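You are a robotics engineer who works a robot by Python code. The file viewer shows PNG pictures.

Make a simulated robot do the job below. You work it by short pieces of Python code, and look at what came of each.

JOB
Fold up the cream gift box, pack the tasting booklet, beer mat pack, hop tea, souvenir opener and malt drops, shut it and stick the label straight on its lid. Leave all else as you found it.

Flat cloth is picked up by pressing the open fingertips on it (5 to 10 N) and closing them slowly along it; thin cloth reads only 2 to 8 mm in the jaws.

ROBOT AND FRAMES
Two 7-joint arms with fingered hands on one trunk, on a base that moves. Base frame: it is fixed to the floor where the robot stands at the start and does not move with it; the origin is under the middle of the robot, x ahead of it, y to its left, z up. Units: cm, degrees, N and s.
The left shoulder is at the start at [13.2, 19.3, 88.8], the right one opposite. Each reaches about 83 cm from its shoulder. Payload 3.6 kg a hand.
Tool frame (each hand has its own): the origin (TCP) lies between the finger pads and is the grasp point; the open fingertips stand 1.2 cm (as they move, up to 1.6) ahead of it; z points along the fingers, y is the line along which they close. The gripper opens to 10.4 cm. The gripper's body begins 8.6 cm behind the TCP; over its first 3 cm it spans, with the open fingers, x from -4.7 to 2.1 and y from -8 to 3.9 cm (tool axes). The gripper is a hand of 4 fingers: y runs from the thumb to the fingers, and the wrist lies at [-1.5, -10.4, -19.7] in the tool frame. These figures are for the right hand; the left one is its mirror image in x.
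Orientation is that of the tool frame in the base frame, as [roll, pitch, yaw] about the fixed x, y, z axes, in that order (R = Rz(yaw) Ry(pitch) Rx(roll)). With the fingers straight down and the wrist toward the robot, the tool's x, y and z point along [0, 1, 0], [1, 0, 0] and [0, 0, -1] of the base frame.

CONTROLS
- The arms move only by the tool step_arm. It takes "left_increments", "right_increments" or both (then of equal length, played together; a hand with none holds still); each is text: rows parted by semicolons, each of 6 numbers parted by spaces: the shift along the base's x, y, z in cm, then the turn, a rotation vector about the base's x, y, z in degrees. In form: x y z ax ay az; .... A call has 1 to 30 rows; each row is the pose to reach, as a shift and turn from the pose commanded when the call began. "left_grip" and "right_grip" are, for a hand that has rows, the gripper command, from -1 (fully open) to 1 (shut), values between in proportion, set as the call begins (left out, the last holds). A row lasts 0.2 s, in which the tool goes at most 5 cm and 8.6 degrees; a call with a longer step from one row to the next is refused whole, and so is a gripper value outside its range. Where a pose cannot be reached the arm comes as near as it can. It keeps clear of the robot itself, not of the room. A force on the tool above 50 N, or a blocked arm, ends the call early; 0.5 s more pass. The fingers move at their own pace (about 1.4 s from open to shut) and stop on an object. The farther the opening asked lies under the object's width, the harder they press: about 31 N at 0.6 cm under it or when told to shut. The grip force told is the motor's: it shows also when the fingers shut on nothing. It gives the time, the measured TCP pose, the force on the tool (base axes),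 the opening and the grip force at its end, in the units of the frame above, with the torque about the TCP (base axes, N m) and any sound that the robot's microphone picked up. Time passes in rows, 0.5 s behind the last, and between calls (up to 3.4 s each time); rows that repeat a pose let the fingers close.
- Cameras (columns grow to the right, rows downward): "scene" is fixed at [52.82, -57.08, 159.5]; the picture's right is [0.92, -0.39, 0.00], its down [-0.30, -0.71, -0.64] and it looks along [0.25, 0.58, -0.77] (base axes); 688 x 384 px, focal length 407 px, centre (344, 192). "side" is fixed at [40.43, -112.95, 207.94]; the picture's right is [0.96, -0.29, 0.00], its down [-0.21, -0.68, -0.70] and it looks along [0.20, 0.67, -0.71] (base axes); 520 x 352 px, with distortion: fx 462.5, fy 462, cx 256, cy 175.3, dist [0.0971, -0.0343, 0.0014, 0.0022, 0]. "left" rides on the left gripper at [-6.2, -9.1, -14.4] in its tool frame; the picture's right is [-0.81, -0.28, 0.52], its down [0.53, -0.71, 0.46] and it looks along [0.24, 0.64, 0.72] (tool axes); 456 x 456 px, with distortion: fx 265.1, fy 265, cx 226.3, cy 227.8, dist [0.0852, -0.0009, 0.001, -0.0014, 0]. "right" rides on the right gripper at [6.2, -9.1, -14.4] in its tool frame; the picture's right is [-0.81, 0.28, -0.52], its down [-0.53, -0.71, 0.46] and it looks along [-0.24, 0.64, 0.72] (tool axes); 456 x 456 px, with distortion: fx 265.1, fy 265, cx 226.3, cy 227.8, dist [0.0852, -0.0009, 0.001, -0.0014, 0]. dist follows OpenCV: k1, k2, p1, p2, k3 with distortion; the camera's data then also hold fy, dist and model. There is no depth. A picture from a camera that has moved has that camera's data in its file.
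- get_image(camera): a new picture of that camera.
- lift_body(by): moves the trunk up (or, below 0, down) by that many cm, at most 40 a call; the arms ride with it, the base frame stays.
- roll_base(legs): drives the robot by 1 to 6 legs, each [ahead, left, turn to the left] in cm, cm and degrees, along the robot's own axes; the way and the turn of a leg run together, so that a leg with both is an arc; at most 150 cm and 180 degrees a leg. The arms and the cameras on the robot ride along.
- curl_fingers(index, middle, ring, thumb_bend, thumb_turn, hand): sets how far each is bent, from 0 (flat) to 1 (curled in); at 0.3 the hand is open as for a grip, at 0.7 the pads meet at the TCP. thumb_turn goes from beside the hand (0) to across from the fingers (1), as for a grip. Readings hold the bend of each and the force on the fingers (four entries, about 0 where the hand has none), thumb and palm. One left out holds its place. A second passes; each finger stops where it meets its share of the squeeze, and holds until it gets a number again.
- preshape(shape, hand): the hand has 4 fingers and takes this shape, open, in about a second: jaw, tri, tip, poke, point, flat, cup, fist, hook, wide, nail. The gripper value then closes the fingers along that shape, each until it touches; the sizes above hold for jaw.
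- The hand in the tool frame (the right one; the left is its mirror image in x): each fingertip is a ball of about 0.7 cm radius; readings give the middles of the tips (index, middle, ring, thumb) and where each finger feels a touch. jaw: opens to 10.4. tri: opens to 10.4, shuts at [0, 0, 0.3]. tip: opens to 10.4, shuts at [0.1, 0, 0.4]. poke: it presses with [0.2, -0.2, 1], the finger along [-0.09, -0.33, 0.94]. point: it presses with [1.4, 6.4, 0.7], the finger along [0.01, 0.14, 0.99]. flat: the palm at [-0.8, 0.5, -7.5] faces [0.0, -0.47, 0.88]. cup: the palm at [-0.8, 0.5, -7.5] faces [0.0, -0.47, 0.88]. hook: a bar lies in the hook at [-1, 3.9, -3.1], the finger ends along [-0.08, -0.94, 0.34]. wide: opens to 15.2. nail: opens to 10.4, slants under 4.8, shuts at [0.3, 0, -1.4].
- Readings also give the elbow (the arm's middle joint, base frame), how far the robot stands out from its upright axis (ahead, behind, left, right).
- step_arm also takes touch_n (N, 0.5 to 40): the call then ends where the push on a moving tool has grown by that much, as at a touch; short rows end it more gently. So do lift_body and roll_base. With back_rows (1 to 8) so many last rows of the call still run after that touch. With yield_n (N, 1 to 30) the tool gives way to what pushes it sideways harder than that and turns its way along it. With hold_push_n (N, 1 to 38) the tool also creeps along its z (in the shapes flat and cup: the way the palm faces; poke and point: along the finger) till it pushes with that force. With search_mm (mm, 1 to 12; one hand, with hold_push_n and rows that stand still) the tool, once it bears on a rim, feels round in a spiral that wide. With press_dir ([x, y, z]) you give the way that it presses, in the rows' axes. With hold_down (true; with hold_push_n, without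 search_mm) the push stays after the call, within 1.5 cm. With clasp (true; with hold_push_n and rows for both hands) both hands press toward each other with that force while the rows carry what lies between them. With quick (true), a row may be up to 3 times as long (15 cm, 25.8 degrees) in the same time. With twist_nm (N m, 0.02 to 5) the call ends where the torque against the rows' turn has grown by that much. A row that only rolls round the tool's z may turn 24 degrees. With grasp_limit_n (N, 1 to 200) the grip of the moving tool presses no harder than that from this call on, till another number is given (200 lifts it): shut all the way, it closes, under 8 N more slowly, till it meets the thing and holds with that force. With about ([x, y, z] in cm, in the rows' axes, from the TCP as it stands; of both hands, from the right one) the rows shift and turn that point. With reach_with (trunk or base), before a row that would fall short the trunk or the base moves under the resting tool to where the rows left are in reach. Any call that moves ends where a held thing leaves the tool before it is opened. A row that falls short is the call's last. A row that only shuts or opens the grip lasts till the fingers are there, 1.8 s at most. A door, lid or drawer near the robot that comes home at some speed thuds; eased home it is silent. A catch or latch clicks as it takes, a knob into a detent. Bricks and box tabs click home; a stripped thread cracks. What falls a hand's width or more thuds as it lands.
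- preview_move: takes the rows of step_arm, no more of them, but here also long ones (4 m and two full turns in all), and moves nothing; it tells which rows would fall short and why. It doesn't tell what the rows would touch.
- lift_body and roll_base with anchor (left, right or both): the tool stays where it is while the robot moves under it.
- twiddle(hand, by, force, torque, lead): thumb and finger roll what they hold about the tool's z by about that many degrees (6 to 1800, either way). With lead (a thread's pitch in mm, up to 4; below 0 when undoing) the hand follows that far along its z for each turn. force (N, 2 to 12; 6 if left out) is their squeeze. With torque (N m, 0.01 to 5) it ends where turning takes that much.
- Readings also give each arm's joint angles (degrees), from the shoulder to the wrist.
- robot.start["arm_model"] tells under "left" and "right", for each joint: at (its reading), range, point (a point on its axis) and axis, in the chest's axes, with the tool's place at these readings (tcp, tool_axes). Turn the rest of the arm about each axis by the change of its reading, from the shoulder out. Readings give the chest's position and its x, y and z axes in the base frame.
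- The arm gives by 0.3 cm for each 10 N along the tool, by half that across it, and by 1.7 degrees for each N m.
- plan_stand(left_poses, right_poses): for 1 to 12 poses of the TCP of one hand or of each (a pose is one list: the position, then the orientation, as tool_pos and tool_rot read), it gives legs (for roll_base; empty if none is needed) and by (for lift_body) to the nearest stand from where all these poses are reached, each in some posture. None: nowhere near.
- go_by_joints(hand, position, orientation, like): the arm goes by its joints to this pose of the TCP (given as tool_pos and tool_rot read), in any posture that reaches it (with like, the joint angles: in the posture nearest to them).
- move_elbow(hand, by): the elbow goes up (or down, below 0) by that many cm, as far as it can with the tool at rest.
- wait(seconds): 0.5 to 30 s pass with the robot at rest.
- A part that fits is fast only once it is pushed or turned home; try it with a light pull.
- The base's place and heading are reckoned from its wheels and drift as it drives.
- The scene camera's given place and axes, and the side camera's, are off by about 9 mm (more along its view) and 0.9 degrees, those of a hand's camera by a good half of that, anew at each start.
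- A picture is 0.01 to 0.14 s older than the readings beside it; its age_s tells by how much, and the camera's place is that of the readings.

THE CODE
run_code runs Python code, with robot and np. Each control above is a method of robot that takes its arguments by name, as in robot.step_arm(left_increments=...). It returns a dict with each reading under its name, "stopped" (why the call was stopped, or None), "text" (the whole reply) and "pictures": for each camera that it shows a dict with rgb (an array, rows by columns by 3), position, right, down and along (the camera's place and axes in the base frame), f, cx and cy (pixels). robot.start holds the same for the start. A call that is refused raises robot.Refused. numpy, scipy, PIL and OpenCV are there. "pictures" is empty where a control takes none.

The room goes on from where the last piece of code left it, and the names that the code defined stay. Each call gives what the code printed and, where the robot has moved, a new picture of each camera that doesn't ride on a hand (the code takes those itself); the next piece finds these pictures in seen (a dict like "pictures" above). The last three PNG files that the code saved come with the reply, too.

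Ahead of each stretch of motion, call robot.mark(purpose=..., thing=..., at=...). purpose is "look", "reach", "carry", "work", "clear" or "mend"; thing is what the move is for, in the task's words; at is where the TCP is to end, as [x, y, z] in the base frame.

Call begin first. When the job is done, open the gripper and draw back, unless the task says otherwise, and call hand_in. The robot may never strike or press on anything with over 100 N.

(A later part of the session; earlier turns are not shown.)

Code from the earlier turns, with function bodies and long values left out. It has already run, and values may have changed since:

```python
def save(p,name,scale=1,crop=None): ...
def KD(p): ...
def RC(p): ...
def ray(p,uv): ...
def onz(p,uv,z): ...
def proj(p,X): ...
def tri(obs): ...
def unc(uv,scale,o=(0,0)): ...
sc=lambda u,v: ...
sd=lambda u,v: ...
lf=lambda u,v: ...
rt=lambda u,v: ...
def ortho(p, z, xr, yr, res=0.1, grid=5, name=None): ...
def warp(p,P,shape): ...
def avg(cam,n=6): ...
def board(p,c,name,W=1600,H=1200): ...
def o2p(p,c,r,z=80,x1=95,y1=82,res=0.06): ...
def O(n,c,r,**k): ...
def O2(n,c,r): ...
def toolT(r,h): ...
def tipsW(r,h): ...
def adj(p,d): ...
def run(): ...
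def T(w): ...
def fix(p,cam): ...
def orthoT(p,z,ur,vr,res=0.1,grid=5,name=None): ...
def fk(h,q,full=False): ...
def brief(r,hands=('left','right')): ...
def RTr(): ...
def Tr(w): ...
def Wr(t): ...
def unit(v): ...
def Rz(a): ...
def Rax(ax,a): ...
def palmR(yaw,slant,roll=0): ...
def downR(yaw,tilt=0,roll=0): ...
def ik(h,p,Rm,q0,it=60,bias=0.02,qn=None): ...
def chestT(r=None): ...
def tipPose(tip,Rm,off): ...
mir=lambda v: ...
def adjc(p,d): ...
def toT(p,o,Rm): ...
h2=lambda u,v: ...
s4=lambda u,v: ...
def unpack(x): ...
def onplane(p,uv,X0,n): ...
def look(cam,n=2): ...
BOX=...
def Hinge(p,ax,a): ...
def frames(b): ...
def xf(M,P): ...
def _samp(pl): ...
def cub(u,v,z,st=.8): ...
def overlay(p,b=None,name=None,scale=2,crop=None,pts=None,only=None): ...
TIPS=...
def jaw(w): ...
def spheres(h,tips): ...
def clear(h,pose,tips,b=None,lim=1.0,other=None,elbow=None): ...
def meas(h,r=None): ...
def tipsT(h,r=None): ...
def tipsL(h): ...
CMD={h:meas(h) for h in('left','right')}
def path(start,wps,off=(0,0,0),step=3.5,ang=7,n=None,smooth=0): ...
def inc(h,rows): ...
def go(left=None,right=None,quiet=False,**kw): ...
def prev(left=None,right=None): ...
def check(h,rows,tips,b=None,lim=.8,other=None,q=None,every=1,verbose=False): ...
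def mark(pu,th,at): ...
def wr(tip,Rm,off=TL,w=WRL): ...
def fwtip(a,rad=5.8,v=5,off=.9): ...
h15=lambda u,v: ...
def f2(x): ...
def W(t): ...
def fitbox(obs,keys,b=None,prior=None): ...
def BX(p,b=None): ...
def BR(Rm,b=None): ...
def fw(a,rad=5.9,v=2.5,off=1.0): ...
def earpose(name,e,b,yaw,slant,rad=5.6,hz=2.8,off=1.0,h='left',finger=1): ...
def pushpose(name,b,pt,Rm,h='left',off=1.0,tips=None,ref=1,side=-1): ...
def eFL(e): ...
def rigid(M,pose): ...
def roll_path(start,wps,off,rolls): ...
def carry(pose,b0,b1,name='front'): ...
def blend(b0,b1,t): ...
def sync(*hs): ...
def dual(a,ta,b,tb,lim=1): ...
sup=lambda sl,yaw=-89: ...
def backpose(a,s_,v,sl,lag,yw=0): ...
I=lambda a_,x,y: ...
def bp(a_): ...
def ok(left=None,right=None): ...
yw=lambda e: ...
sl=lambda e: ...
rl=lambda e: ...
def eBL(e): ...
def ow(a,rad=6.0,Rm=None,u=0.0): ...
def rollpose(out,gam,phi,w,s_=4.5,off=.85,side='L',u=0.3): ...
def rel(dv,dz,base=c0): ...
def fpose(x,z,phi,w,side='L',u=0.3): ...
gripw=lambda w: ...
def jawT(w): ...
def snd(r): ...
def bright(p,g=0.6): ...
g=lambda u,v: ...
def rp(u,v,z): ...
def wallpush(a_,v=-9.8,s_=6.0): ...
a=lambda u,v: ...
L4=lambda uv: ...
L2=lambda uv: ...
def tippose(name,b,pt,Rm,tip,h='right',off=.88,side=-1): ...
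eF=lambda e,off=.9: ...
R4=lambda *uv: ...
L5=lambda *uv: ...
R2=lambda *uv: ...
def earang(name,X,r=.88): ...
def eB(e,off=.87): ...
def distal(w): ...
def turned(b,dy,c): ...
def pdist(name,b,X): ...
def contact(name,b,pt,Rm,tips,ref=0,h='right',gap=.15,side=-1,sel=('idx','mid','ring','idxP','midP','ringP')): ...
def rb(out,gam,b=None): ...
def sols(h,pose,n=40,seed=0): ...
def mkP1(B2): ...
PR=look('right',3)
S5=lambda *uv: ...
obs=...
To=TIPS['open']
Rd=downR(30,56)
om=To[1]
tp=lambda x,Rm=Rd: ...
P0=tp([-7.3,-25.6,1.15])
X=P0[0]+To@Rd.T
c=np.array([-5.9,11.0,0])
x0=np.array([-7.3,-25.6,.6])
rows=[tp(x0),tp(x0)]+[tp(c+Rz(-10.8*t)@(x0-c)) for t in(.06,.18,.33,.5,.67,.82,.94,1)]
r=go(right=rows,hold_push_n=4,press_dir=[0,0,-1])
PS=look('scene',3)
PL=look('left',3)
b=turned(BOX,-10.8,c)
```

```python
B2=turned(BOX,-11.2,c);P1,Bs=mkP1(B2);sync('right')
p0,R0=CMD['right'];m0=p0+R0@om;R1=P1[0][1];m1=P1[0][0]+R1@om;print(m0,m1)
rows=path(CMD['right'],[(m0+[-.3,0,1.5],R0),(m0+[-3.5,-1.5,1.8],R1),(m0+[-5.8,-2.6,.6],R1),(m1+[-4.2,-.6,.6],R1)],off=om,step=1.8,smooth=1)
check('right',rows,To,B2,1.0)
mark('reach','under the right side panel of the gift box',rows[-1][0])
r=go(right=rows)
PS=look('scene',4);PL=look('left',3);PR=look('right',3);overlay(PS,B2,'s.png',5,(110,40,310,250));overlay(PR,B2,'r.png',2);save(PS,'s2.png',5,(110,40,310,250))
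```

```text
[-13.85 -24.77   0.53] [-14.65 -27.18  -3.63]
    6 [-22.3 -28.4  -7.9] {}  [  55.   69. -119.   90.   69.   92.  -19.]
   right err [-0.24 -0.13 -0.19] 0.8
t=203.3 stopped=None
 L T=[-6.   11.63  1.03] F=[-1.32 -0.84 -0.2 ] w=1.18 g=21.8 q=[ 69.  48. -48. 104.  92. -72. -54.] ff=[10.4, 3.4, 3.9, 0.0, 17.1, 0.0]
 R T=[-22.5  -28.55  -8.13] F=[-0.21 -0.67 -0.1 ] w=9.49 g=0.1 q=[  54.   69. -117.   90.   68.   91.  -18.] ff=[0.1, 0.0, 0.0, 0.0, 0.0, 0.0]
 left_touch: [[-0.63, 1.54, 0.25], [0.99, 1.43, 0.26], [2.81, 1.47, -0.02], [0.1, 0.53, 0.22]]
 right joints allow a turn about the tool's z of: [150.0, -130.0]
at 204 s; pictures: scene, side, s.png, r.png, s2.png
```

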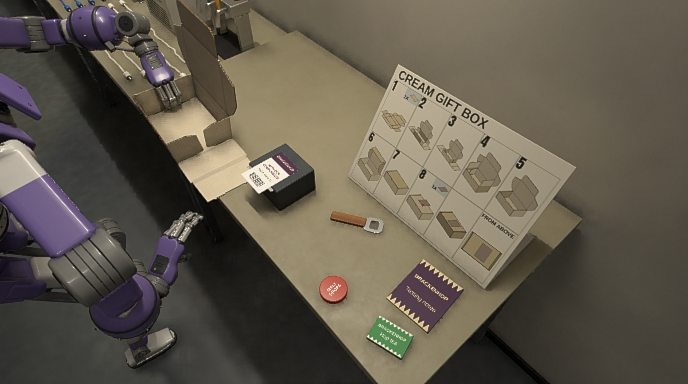

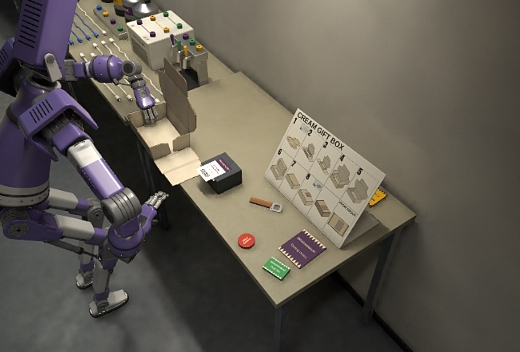

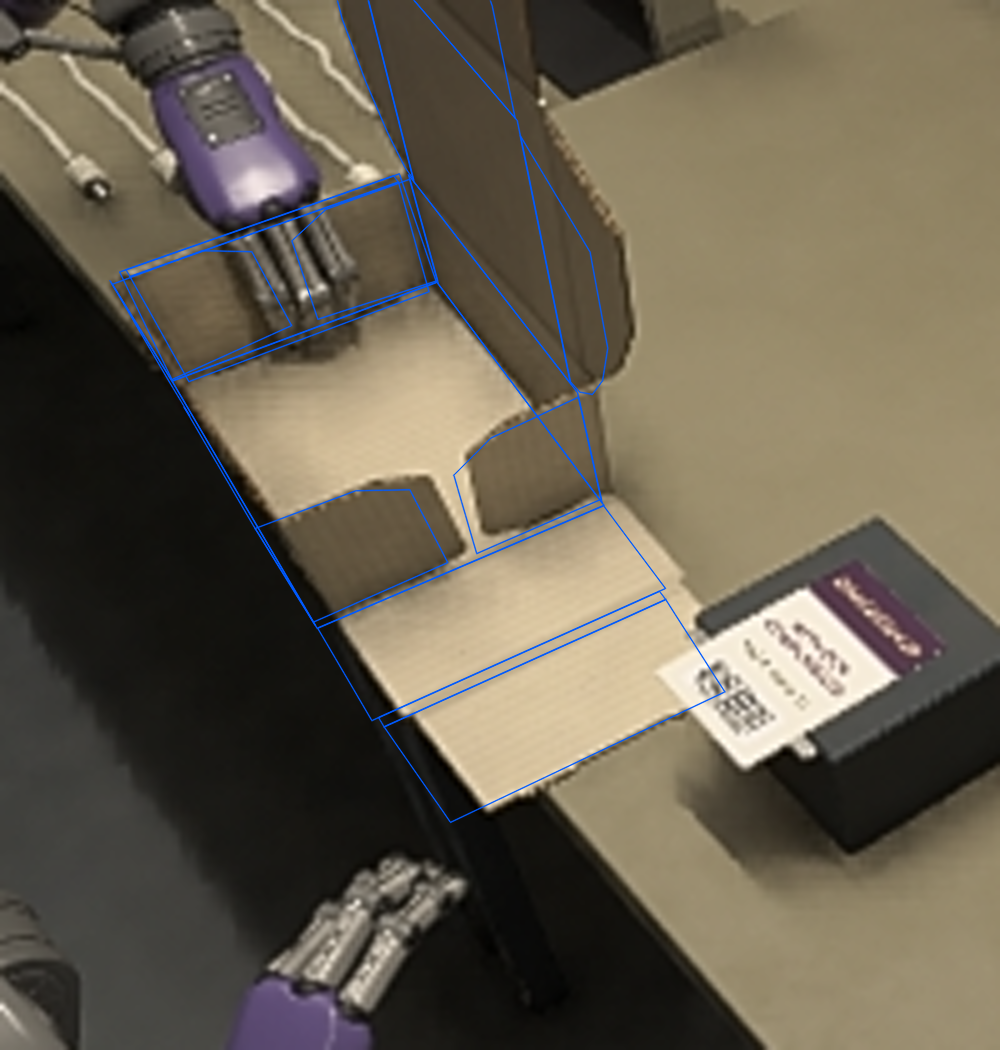

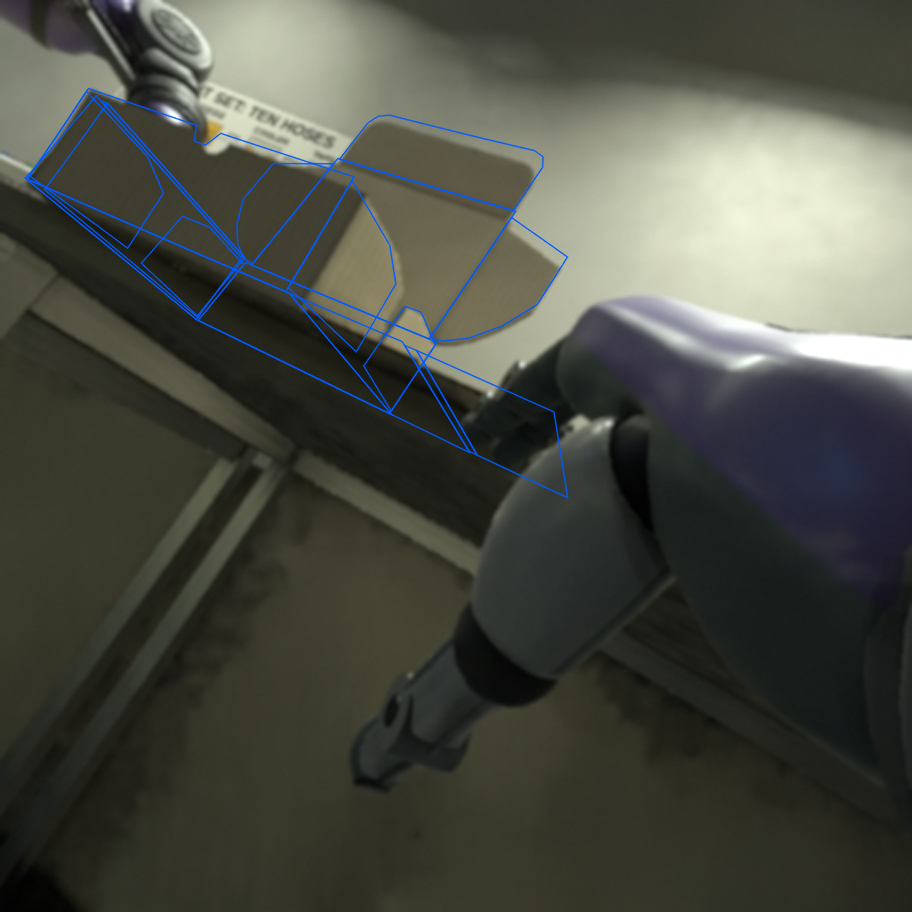

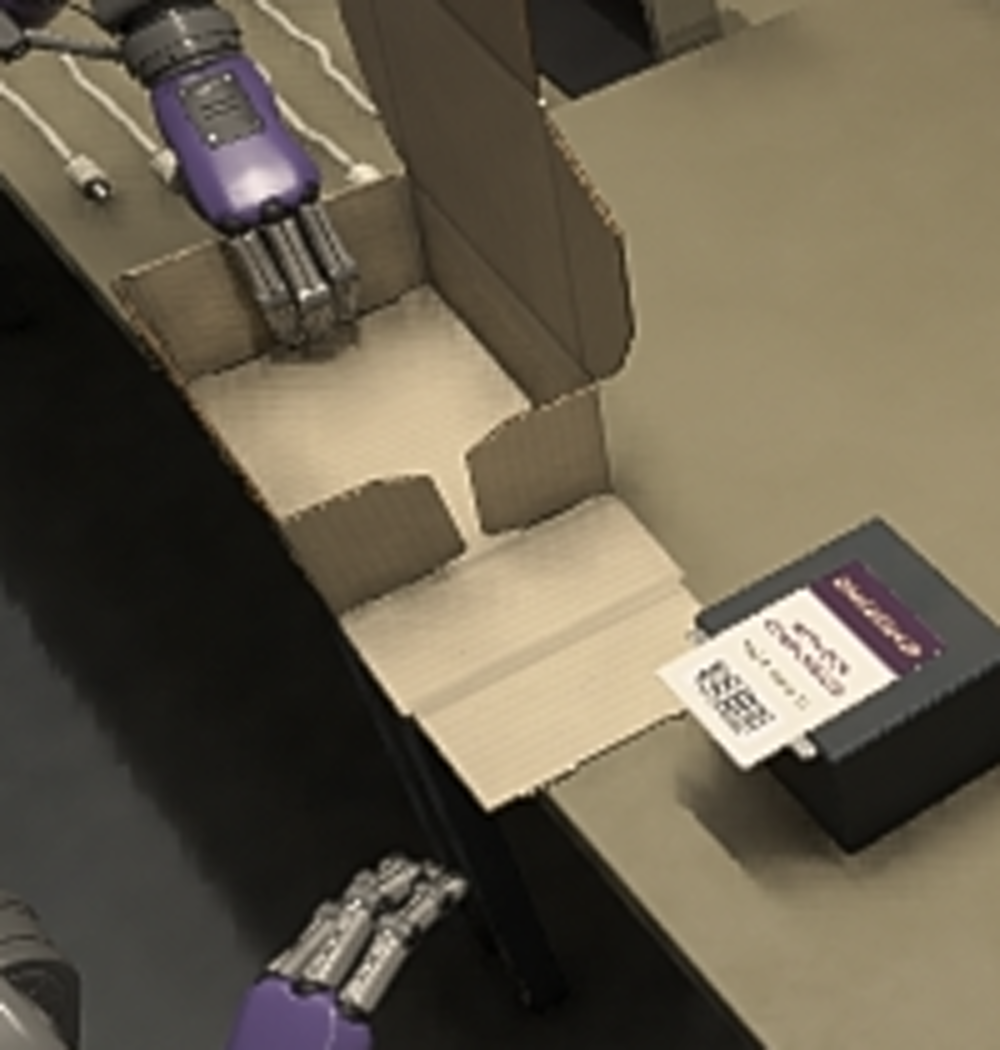

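```python
S5=lambda *uv:np.array(unc(uv,5,(110,40)))
obs=[(PS,'s2R',(-7.35,-28.2),S5(489,810)),(PS,'outR',(8.1,-19.8),S5(684,578)),(PS,'outR',(-8.1,-19.8),S5(398,714)),(PS,'front',(-15.7,-11.8),S5(283,525)),(PS,'back',(15.7,-11.8),S5(597,388)),(PS,'front',(-15.7,11.8),S5(115,284)),(PS,'back',(15.7,11.8),S5(404,175)),(PS,'base',(8.1,-12),S5(611,492))]
b=fitbox(obs,['u','v','yaw','front','back'],B2);BOX.update(b);Bi=np.linalg.inv(frames(BOX)['base'])
sync('left');print(xf(Bi,CMD['left'][0]))
RL=BR(downR(-90,0));tL=(BX([0.3,11.0,1.75]),RL)
print(clear('left',(BX([0.3,11.0,1.15]),RL),To,BOX,1.5))
pl,Rl=CMD['left']
rowsL=[(pl+[0,0,.3],Rl),(pl+[0,0,.8],Rl)]+path((pl+[0,0,.8],Rl),[tL],n=3)+[(BX([0.3,11.0,1.3]),RL)]
mark('work','hold the gift box down',rowsL[-1][0])
r=go(left=rowsL,left_grip=-1,grasp_limit_n=15,quiet=True)
r=go(left=[(BX([0.3,11.0,.8]),RL)]*3,hold_push_n=16,hold_down=True);snd(r);print(xf(Bi,tipsT('left')))
PS=look('scene',4);PL=look('left',3);overlay(PS,BOX,'s.png',5,(110,40,310,250));overlay(PL,BOX,'l.png',2)
```

```text
{'u': -6.6, 'v': -1.1, 'yaw': -2.9, 'front': 88.8, 'back': 84.7} res [-0.3  0.5 -0.1 -0.5  0.3  0.4 -0.1 -0.8 -0.5 -1.1 -0.1  0.4  0.2 -0.1  0.7  0.8]
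[[ 0.   12.77  1.03]]
{'base': ('mid', 0.1), 'outL': ('thP', 1.1), 's1L': ('thP', 1.1), 's2L': ('palm', 1.3), 'table': ('mid', 0.4)}
   left err [-0.02 -0.03  0.01] 0.4
   left err [ 0.03 -0.23  0.05] 2.0
t=206.3 stopped=None
 L T=[-5.77  9.62  0.85] F=[-0.52  3.31 15.6 ] w=9.58 g=0.0 q=[ 71.  44. -50. 104.  87. -72. -50.] ff=[0.0, 16.6, 0.0, 0.0, 0.1, 0.0]
 R T=[-22.49 -28.53  -8.22] F=[ 0.01 -0.63  0.1 ] w=9.49 g=0.0 q=[  54.   69. -117.   90.   68.   91.  -18.]
 left_mean force: [-1.7, 3.73, 15.8]
 left_still pressing with: 16
 left_touch: [None, [0.82, 6.01, 0.82], None, None]
 right_mean force: [0.13, -0.19, -0.08]
 left joints allow a turn about the tool's z of: [150.0, -120.0]
[]
[[-0.37  4.95  0.78]
 [ 1.42  4.94  0.71]
 [ 3.09  4.77  0.93]
 [ 0.43 16.6   0.52]]
at 207 s; pictures: scene, side, s.png, l.png
```

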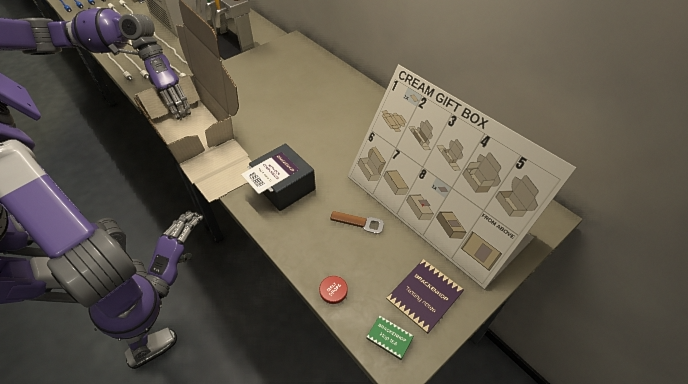

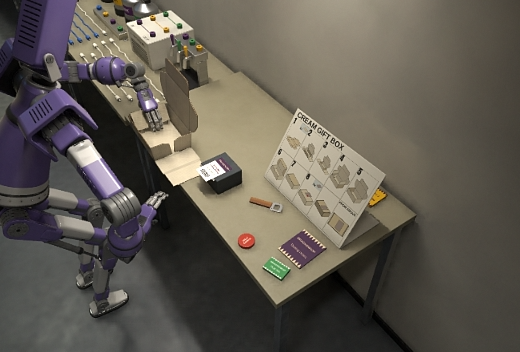

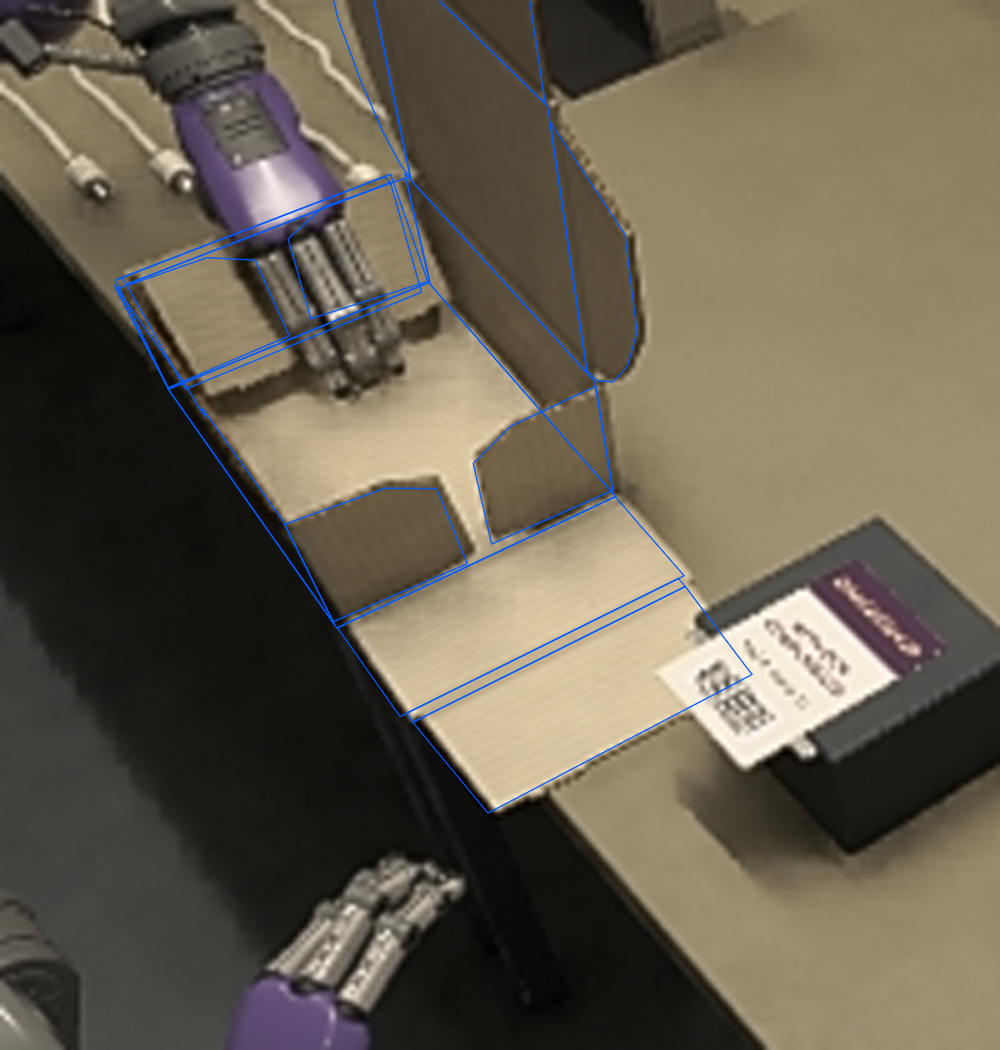

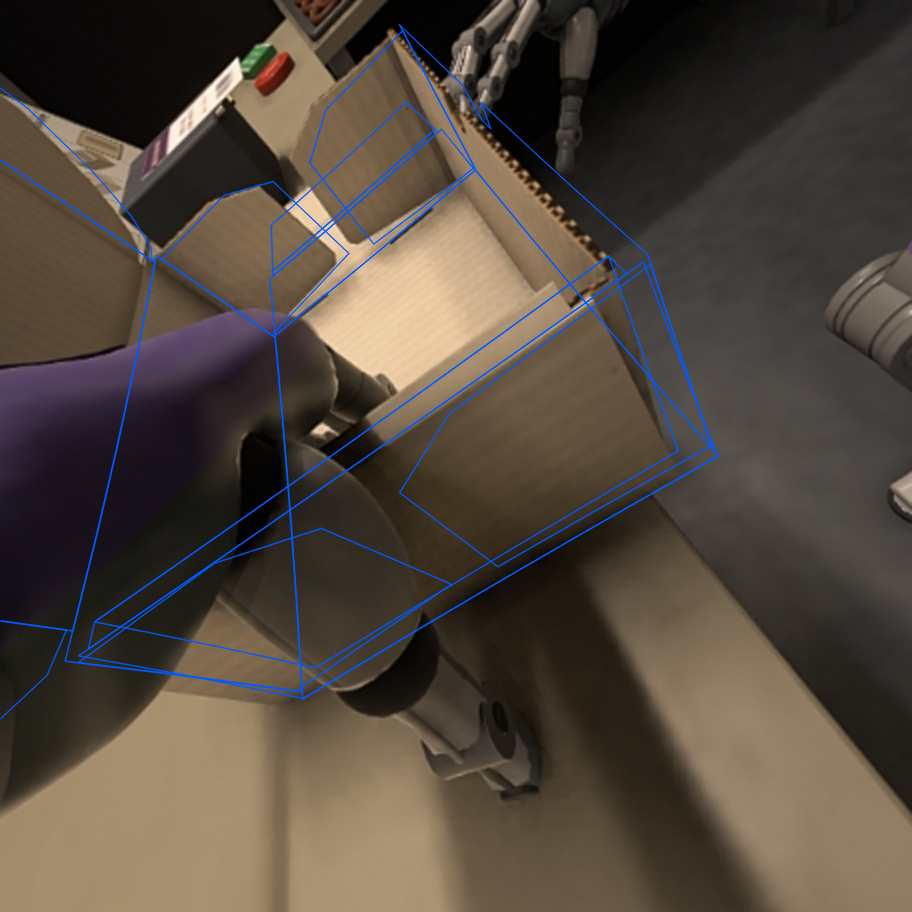

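```python
PS=look('scene',10);PD=look('side',10);PL=look('left',6)
save(bright(PS,.8),'s.png',12,(125,65,215,145));save(bright(PD,.8),'d.png',12,(115,95,195,165));save(bright(PL,.7),'l.png',5,(140,100,370,380))
```

```text
at 210 s; pictures: s.png, d.png, l.png
```

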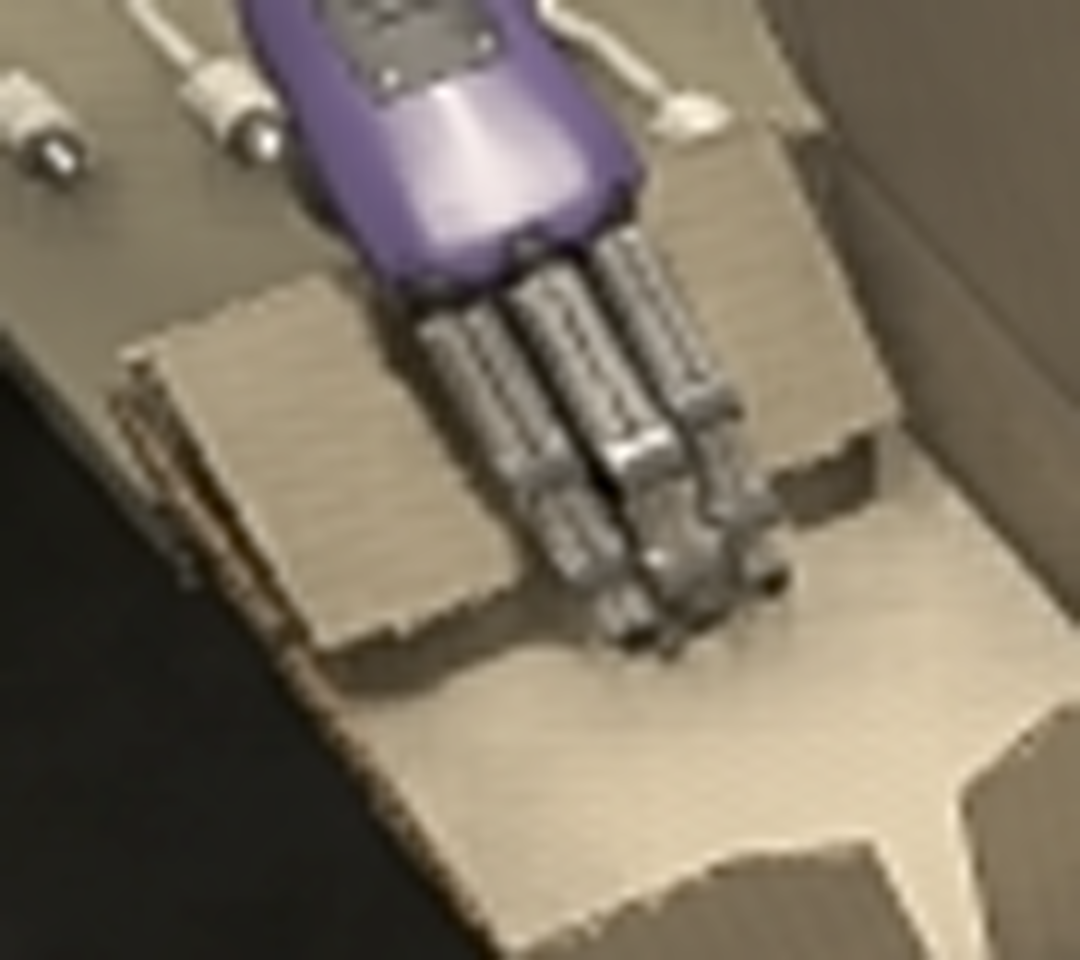

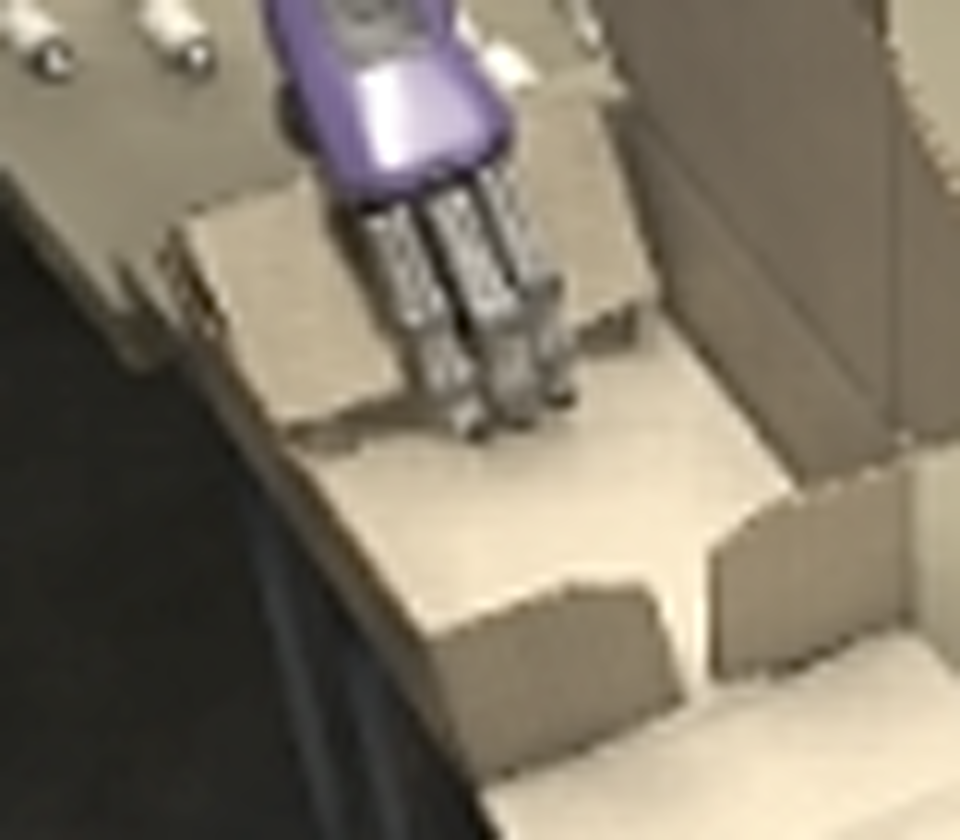

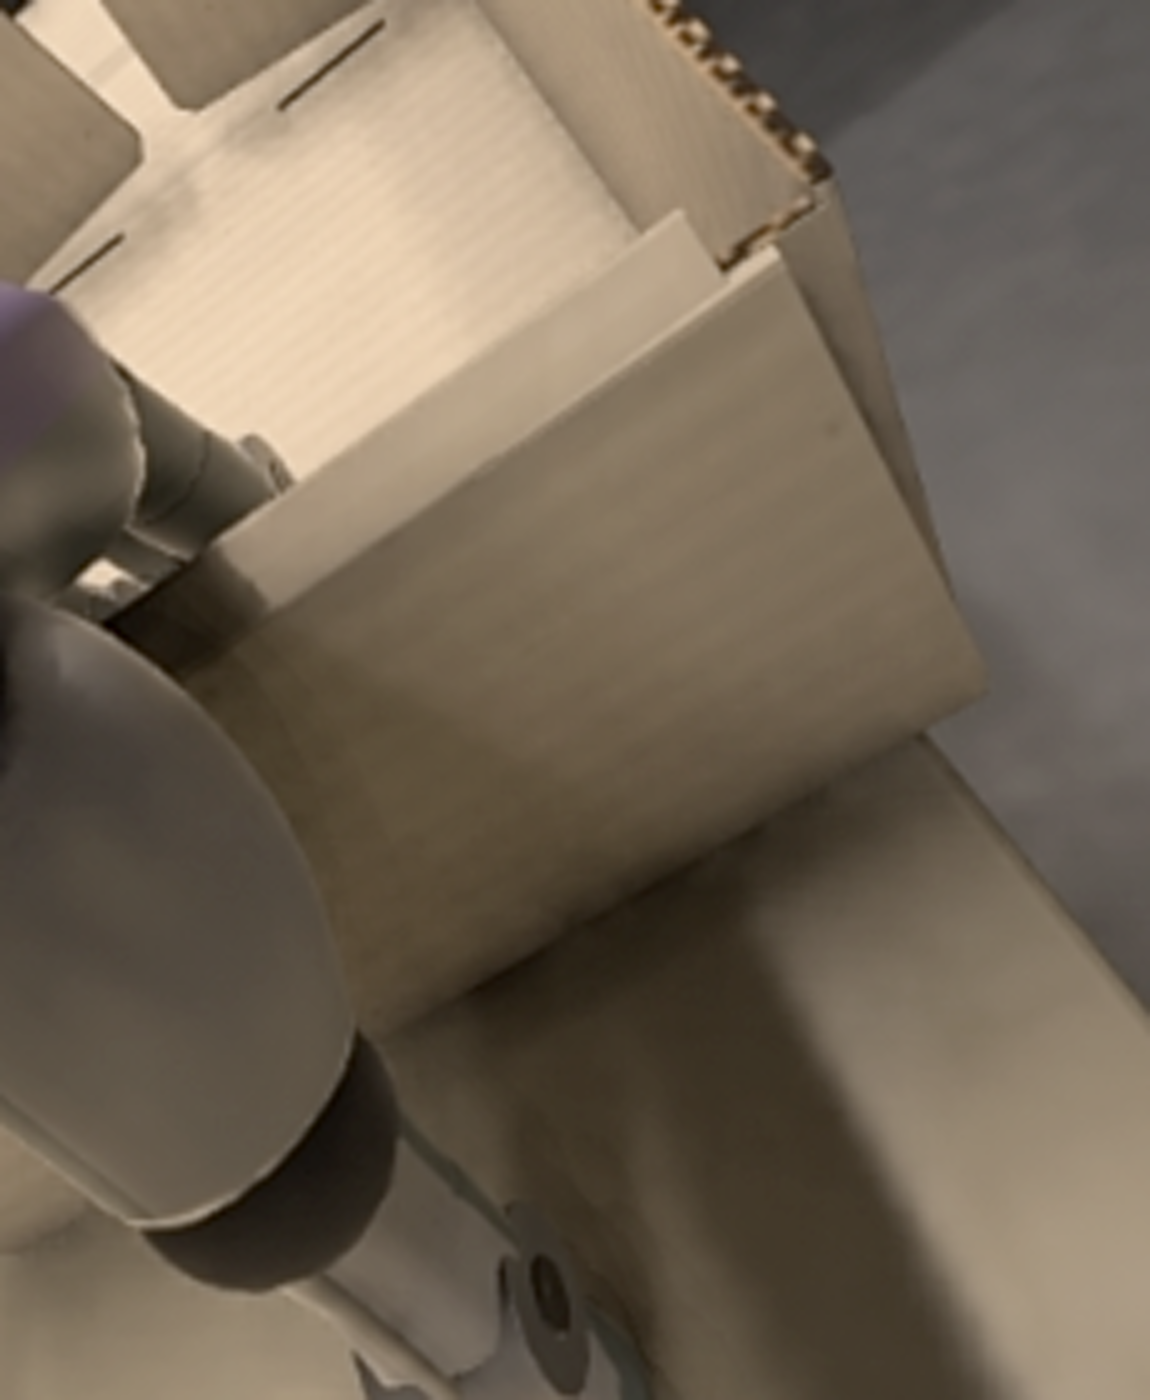

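```python
La=lambda *uv:np.array(unc(uv,5,(140,100)));Sa=lambda *uv:np.array(unc(uv,12,(125,65)));Da=lambda *uv:np.array(unc(uv,12,(115,95)))
obs=[(PL,'base',(-4.2,-11.42),La(331,65)),(PL,'outL',(-8.1,12.05),La(986,680)),(PL,'outL',(-8.1,19.8),La(777,255)),(PL,'front',(-15.7,11.8),La(822,175)),(PL,'s1L',(-7.75,20.55),La(681,212)),(PL,'s1L',((-7.75,20.55),(7.75,20.55)),La(230,527)),(PL,'outL',((-8,19.8),(8,19.8)),La(272,615)),(PL,'outL',((-8,12.05),(8,12.05)),La(480,990)),(PL,'front',(-15.7,-11.8),L2((391,32))),(PL,'back',(15.7,-11.8),L2((152,262)))]
b=fitbox(obs,['u','v','yaw','front','back','outL','s1L'],dict(BOX,outL=84,s1L=60,s2L=90))
obs=[(PS,'s2L',(-7.35,28.2),Sa(318,648)),(PS,'s2L',(7.35,28.2),Sa(900,415)),(PS,'s2L',(-7.75,20.55),Sa(150,340)),(PS,'s2L',(7.75,20.55),Sa(770,128)),(PS,'outL',(-8.1,19.8),Sa(122,356)),(PS,'front',(-15.7,11.8),Sa(115,400)),(PS,'back',(15.7,11.8),Sa(805,140)),
(PD,'s2L',(-7.35,28.2),Da(278,422)),(PD,'s2L',(7.35,28.2),Da(660,298)),(PD,'s2L',(-7.75,20.55),Da(188,218)),(PD,'s2L',(7.75,20.55),Da(585,90)),
(PS,'s2R',(-7.35,-28.2),S5(497,811)),(PS,'outR',(8.1,-19.8),S5(694,580)),(PS,'outR',(-8.1,-19.8),S5(407,716))]
b2=fitbox(obs,['u','v','yaw','front','back','outL','s1L','s2L'],b)
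```

```text
{'u': -5.6, 'v': -1.5, 'yaw': -3.3, 'front': 85.1, 'back': 86.4, 'outL': 87.5, 's1L': 49.5} res [-0.3  0.7  0.  -0.7 -0.5  0.9  0.7  2.4  0.6 -0.9 -1.2  1.2  4.3  0.5  0.8 -0.6 -0.6]
{'u': -6.1, 'v': -1.7, 'yaw': -3.6, 'front': 85.0, 'back': 90.3, 'outL': 83.9, 's1L': 66.7, 's2L': 88.0} res [ 0.6  0.2  0.3  0.1 -0.7  0.6  0.5 -1.6  0.1 -0.3 -0.3 -0.6 -0.3 -0.8 -0.7  0.4 -0.3 -0.5 -0.7  0.4  0.9 -0.5 -0.3  1.   0.2 -0.2  0.5  0.4]
at 210 s; pictures: none, as the robot has not moved
```

```python
BOX.update(u=-6.1,v=-1.55,yaw=-3.4,front=85,back=86,outL=85,s1L=58,s2L=97);Bi=np.linalg.inv(frames(BOX)['base'])
print(onz(PS,S5(497,811),0),BX([-7.35,-28.2,0]))
seq1=[(0,0,-7.1,5.0,25,62,.6),(3,2,-7.1,5.0,25,62,.15),(7,5,-7.0,5.0,25,62,.15),(11,9,-6.5,5,27,62,.15),(16,13,-5.9,5,30,61,.15),(21,17,-5.5,5,34,60,.15),(27,21,-5.2,5,39,59,.15),(34,27,-5.0,5,45,57,.15),(41,33,-4.9,5,51,54,.15),(48,37,-4.8,5,57,51,.15),(55,40,-4.8,5,63,48,.15),(61,42,-4.8,5,69,44,.15)]
P1,Bs=mkP1(BOX);sync('right')
for p in P1:
    X=p[0]+To@p[1].T;print(X[0],X[2],X[3])
pre=path(CMD['right'],[(P1[0][0]+[-2.5,0,0],P1[0][1]),P1[0]],step=1.8)
oth=(meas('left'),tipsL('left'))
q=check('right',pre,To,BOX,.7,oth);q=check('right',P1,To,Bs,.7,oth,q=q)
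print(ok(right=pre+P1))
```

```text
[-15.   -29.12   0.  ] [-15.11 -29.26   0.  ]
[-14.7  -26.63  -2.43] [-13.59 -29.91  -2.22] [-19.63 -29.29 -12.78]
[-14.71 -26.75  -0.75] [-13.6  -30.02  -0.54] [-19.64 -29.4  -11.1 ]
[-14.61 -26.76   0.73] [-13.5  -30.03   0.94] [-19.54 -29.41  -9.62]
[-14.1  -26.65   2.15] [-12.88 -29.88   2.36] [-18.94 -29.47  -8.2 ]
[-13.47 -26.16   4.06] [-12.08 -29.32   4.27] [-18.31 -29.31  -6.19]
[-13.04 -25.56   5.59] [-11.42 -28.61   5.8 ] [-17.8  -29.13  -4.56]
[-12.68 -24.69   7.15] [-10.81 -27.59   7.37] [-17.26 -28.77  -2.89]
[-12.4  -23.32   8.87] [-10.23 -26.01   9.09] [-16.79 -28.09  -0.96]
[-12.2  -21.67  10.3 ] [ -9.75 -24.11  10.53] [-16.41 -27.24   0.83]
[-12.   -20.    11.36] [ -9.31 -22.15  11.6 ] [-15.89 -26.37   2.26]
[-11.9  -18.29  12.13] [ -8.99 -20.13  12.37] [-15.34 -25.43   3.43]
[-11.81 -16.8   12.58] [ -8.71 -18.32  12.83] [-14.73 -24.8    4.45]
    2 [-17.2 -28.3  -7.5] {'s2R': ('mid', 0.6), 'table': ('ring', 0.5)}  [  55.   66. -113.   91.   76.   90.  -21.]
    0 [-17.2 -28.3  -7.5] {'s2R': ('mid', 0.6), 'table': ('ring', 0.5)}  
    1 [-17.2 -28.4  -5.8] {'s2R': ('mid', 0.1), 'table': ('ring', 0.4)}  
    2 [-17.1 -28.5  -4.3] {'s2R': ('mid', 0.1)}  
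    3 [-16.6 -28.4  -2.9] {'s2R': ('mid', 0.1)}  
    4 [-15.9 -28.1  -0.9] {'s2R': ('mid', 0.1)}  
    5 [-15.4 -27.7   0.6] {'s2R': ('idx', 0.1)}  
    6 [-14.9 -27.1   2.3] {'s2R': ('idx', 0.1)}  
    7 [-14.5 -26.1   4.1] {'s2R': ('idx', 0.1)}  
    8 [-14.2 -24.8   5.7] {'s2R': ('idx', 0.1)}  
    9 [-13.8 -23.5   7. ] {'s2R': ('idx', 0.1)}  
    10 [-13.4 -22.2   7.9] {'s2R': ('idx', 0.1)}  
    11 [-13.  -21.1   8.7] {'s2R': ('idx', 0.1)}  [ 84.  91. -93. 116.  11.  41.  46.]
True
at 212 s; pictures: scene, side
```

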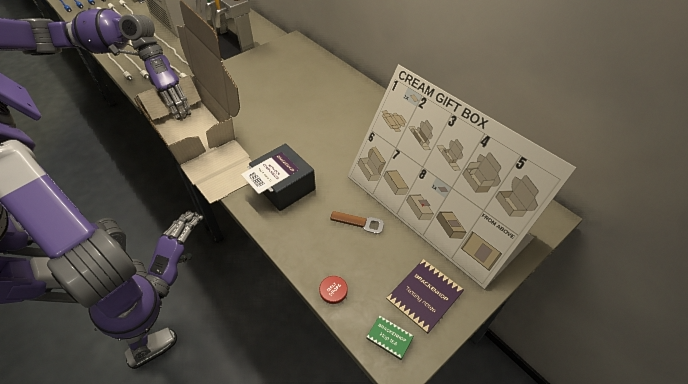

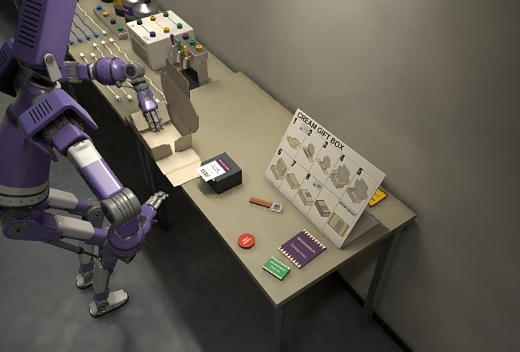

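```python
seq1=[(o_,g_,u_,s_,a_,b_,c_) for (o_,g_,u_,_,a_,b_,c_),s_ in zip(seq1,[3.9,3.9,3.9,4,4.2,4.3,4.5,4.6,4.7,4.8,4.8,4.8])]
P1,Bs=mkP1(BOX)
pre=path(CMD['right'],[(P1[0][0]+[-2.5,0,0],P1[0][1]),P1[0]],step=1.8)
mark('work','right side wall of the gift box',P1[-1][0])
r=go(right=pre+P1);print(xf(Bi,tipsT('right')))
PS=look('scene',4);PL=look('left',3);PR=look('right',3);b=Bs[-1];overlay(PS,b,'s.png',5,(110,40,310,250));overlay(PL,b,'l.png',4,(60,0,310,200));overlay(PR,b,'r.png',2)
```

```text
right err [-0.11 -0.17  0.14] 0.3
t=215.8 stopped=None
 L T=[-5.72  9.29  0.94] F=[ 0.38 -2.11 16.  ] w=9.8 g=0.1 q=[ 71.  44. -50. 104.  87. -72. -50.] ff=[0.0, 16.1, 0.0, 0.0, 0.0, 0.0]
 R T=[-13.14 -21.27   8.64] F=[-0.11 -1.01  0.6 ] w=9.39 g=0.0 q=[ 80.  92. -90. 116.  11.  41.  46.] ff=[0.9, 0.0, 0.0, 0.1, 0.1, 0.0]
 left_still pressing with: 16
 left_touch: [None, [0.81, 6.23, 1.1], None, None]
 right_touch: [[0.99, 6.44, 0.75], None, None, None]
 right joints allow a turn about the tool's z of: [40.0, -190.0]
[[ -4.83 -15.8   12.47]
 [ -3.21 -16.25  12.45]
 [ -1.77 -17.07  12.74]
 [ -7.34 -24.06   4.51]]
at 216 s; pictures: scene, side, s.png, l.png, r.png
```

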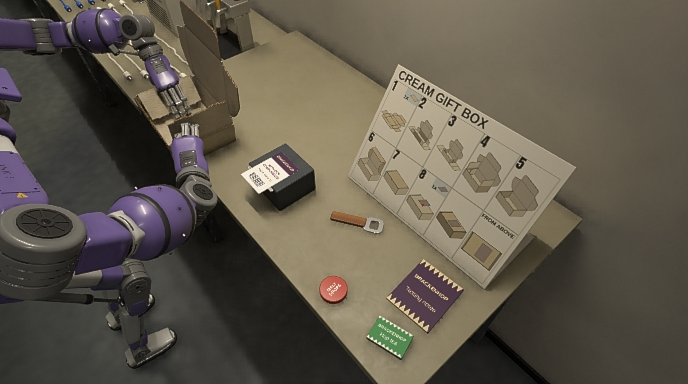

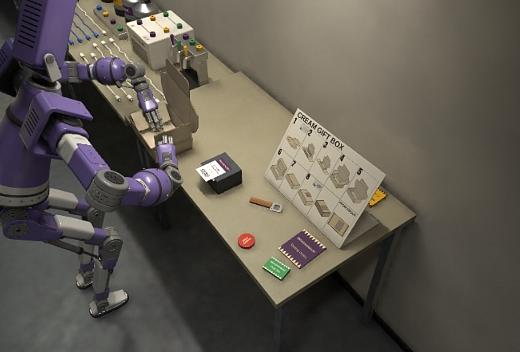

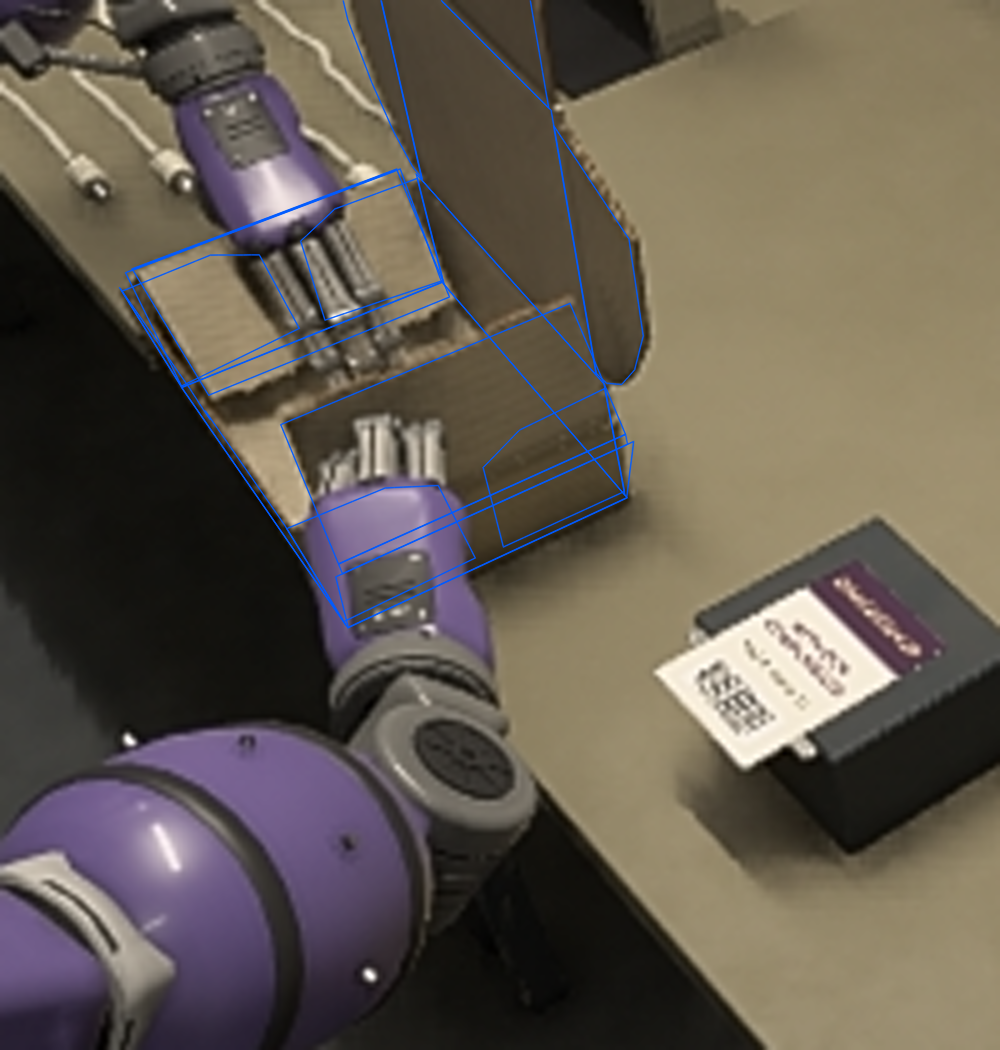

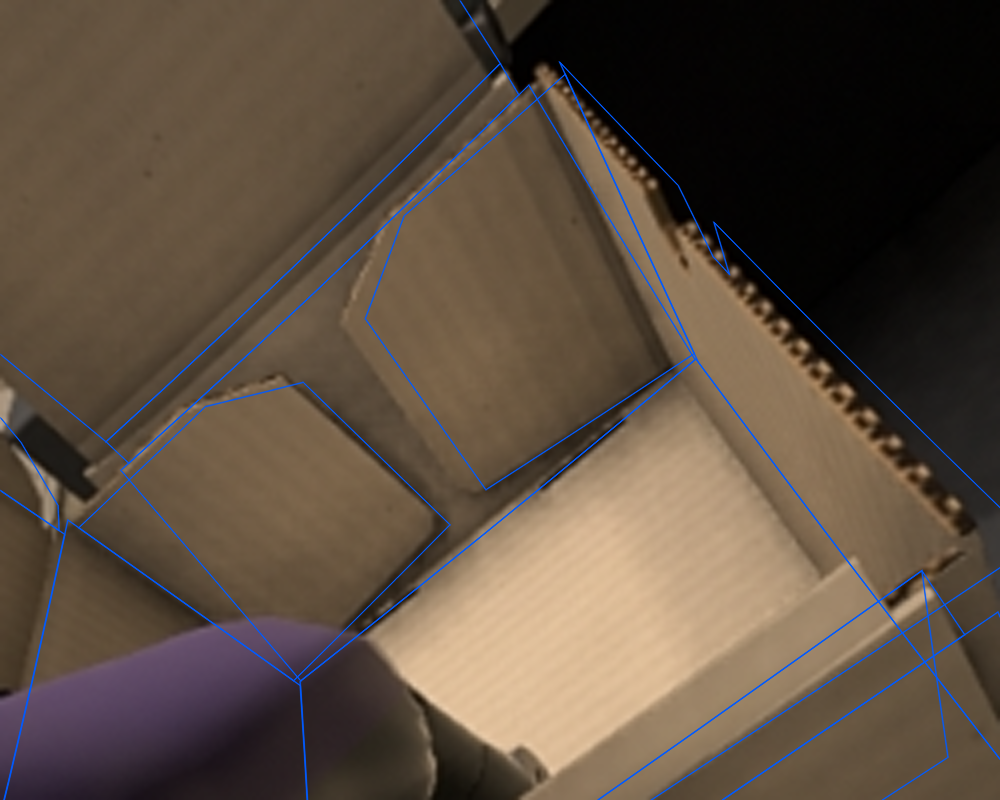

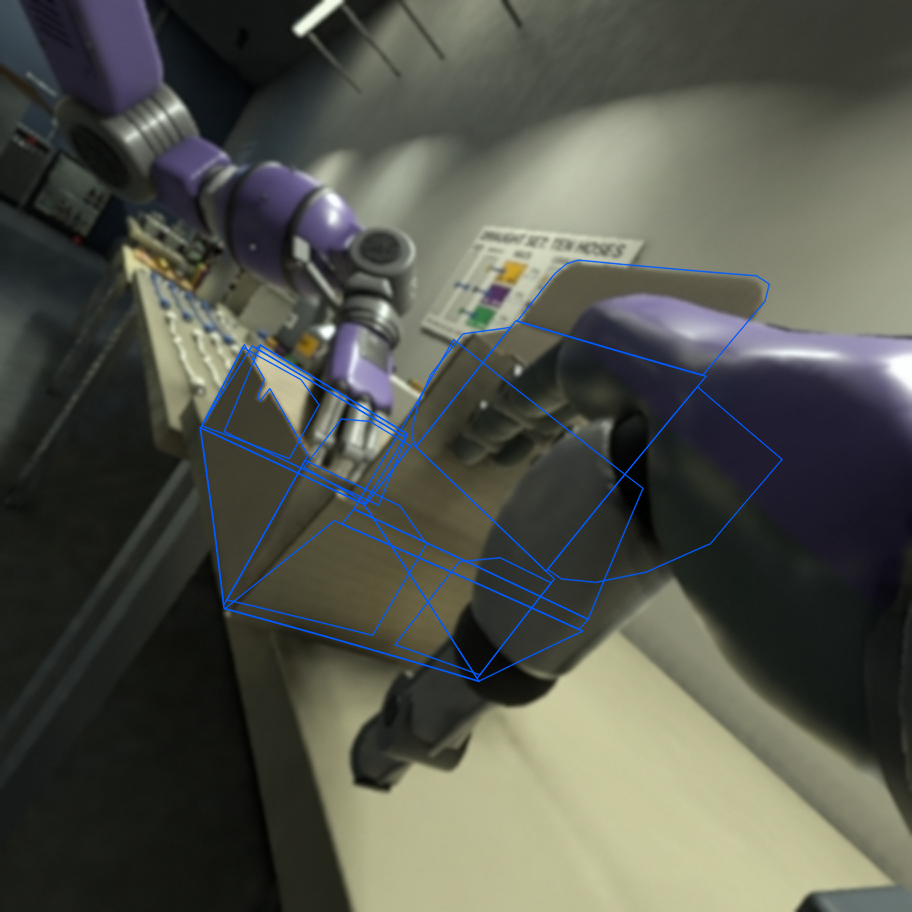

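```python
save(bright(PS,.7),'s.png',8,(150,85,250,175));save(bright(PR,.6),'r.png',4,(90,140,330,360))
```

```text
at 216 s; pictures: s.png, r.png
```

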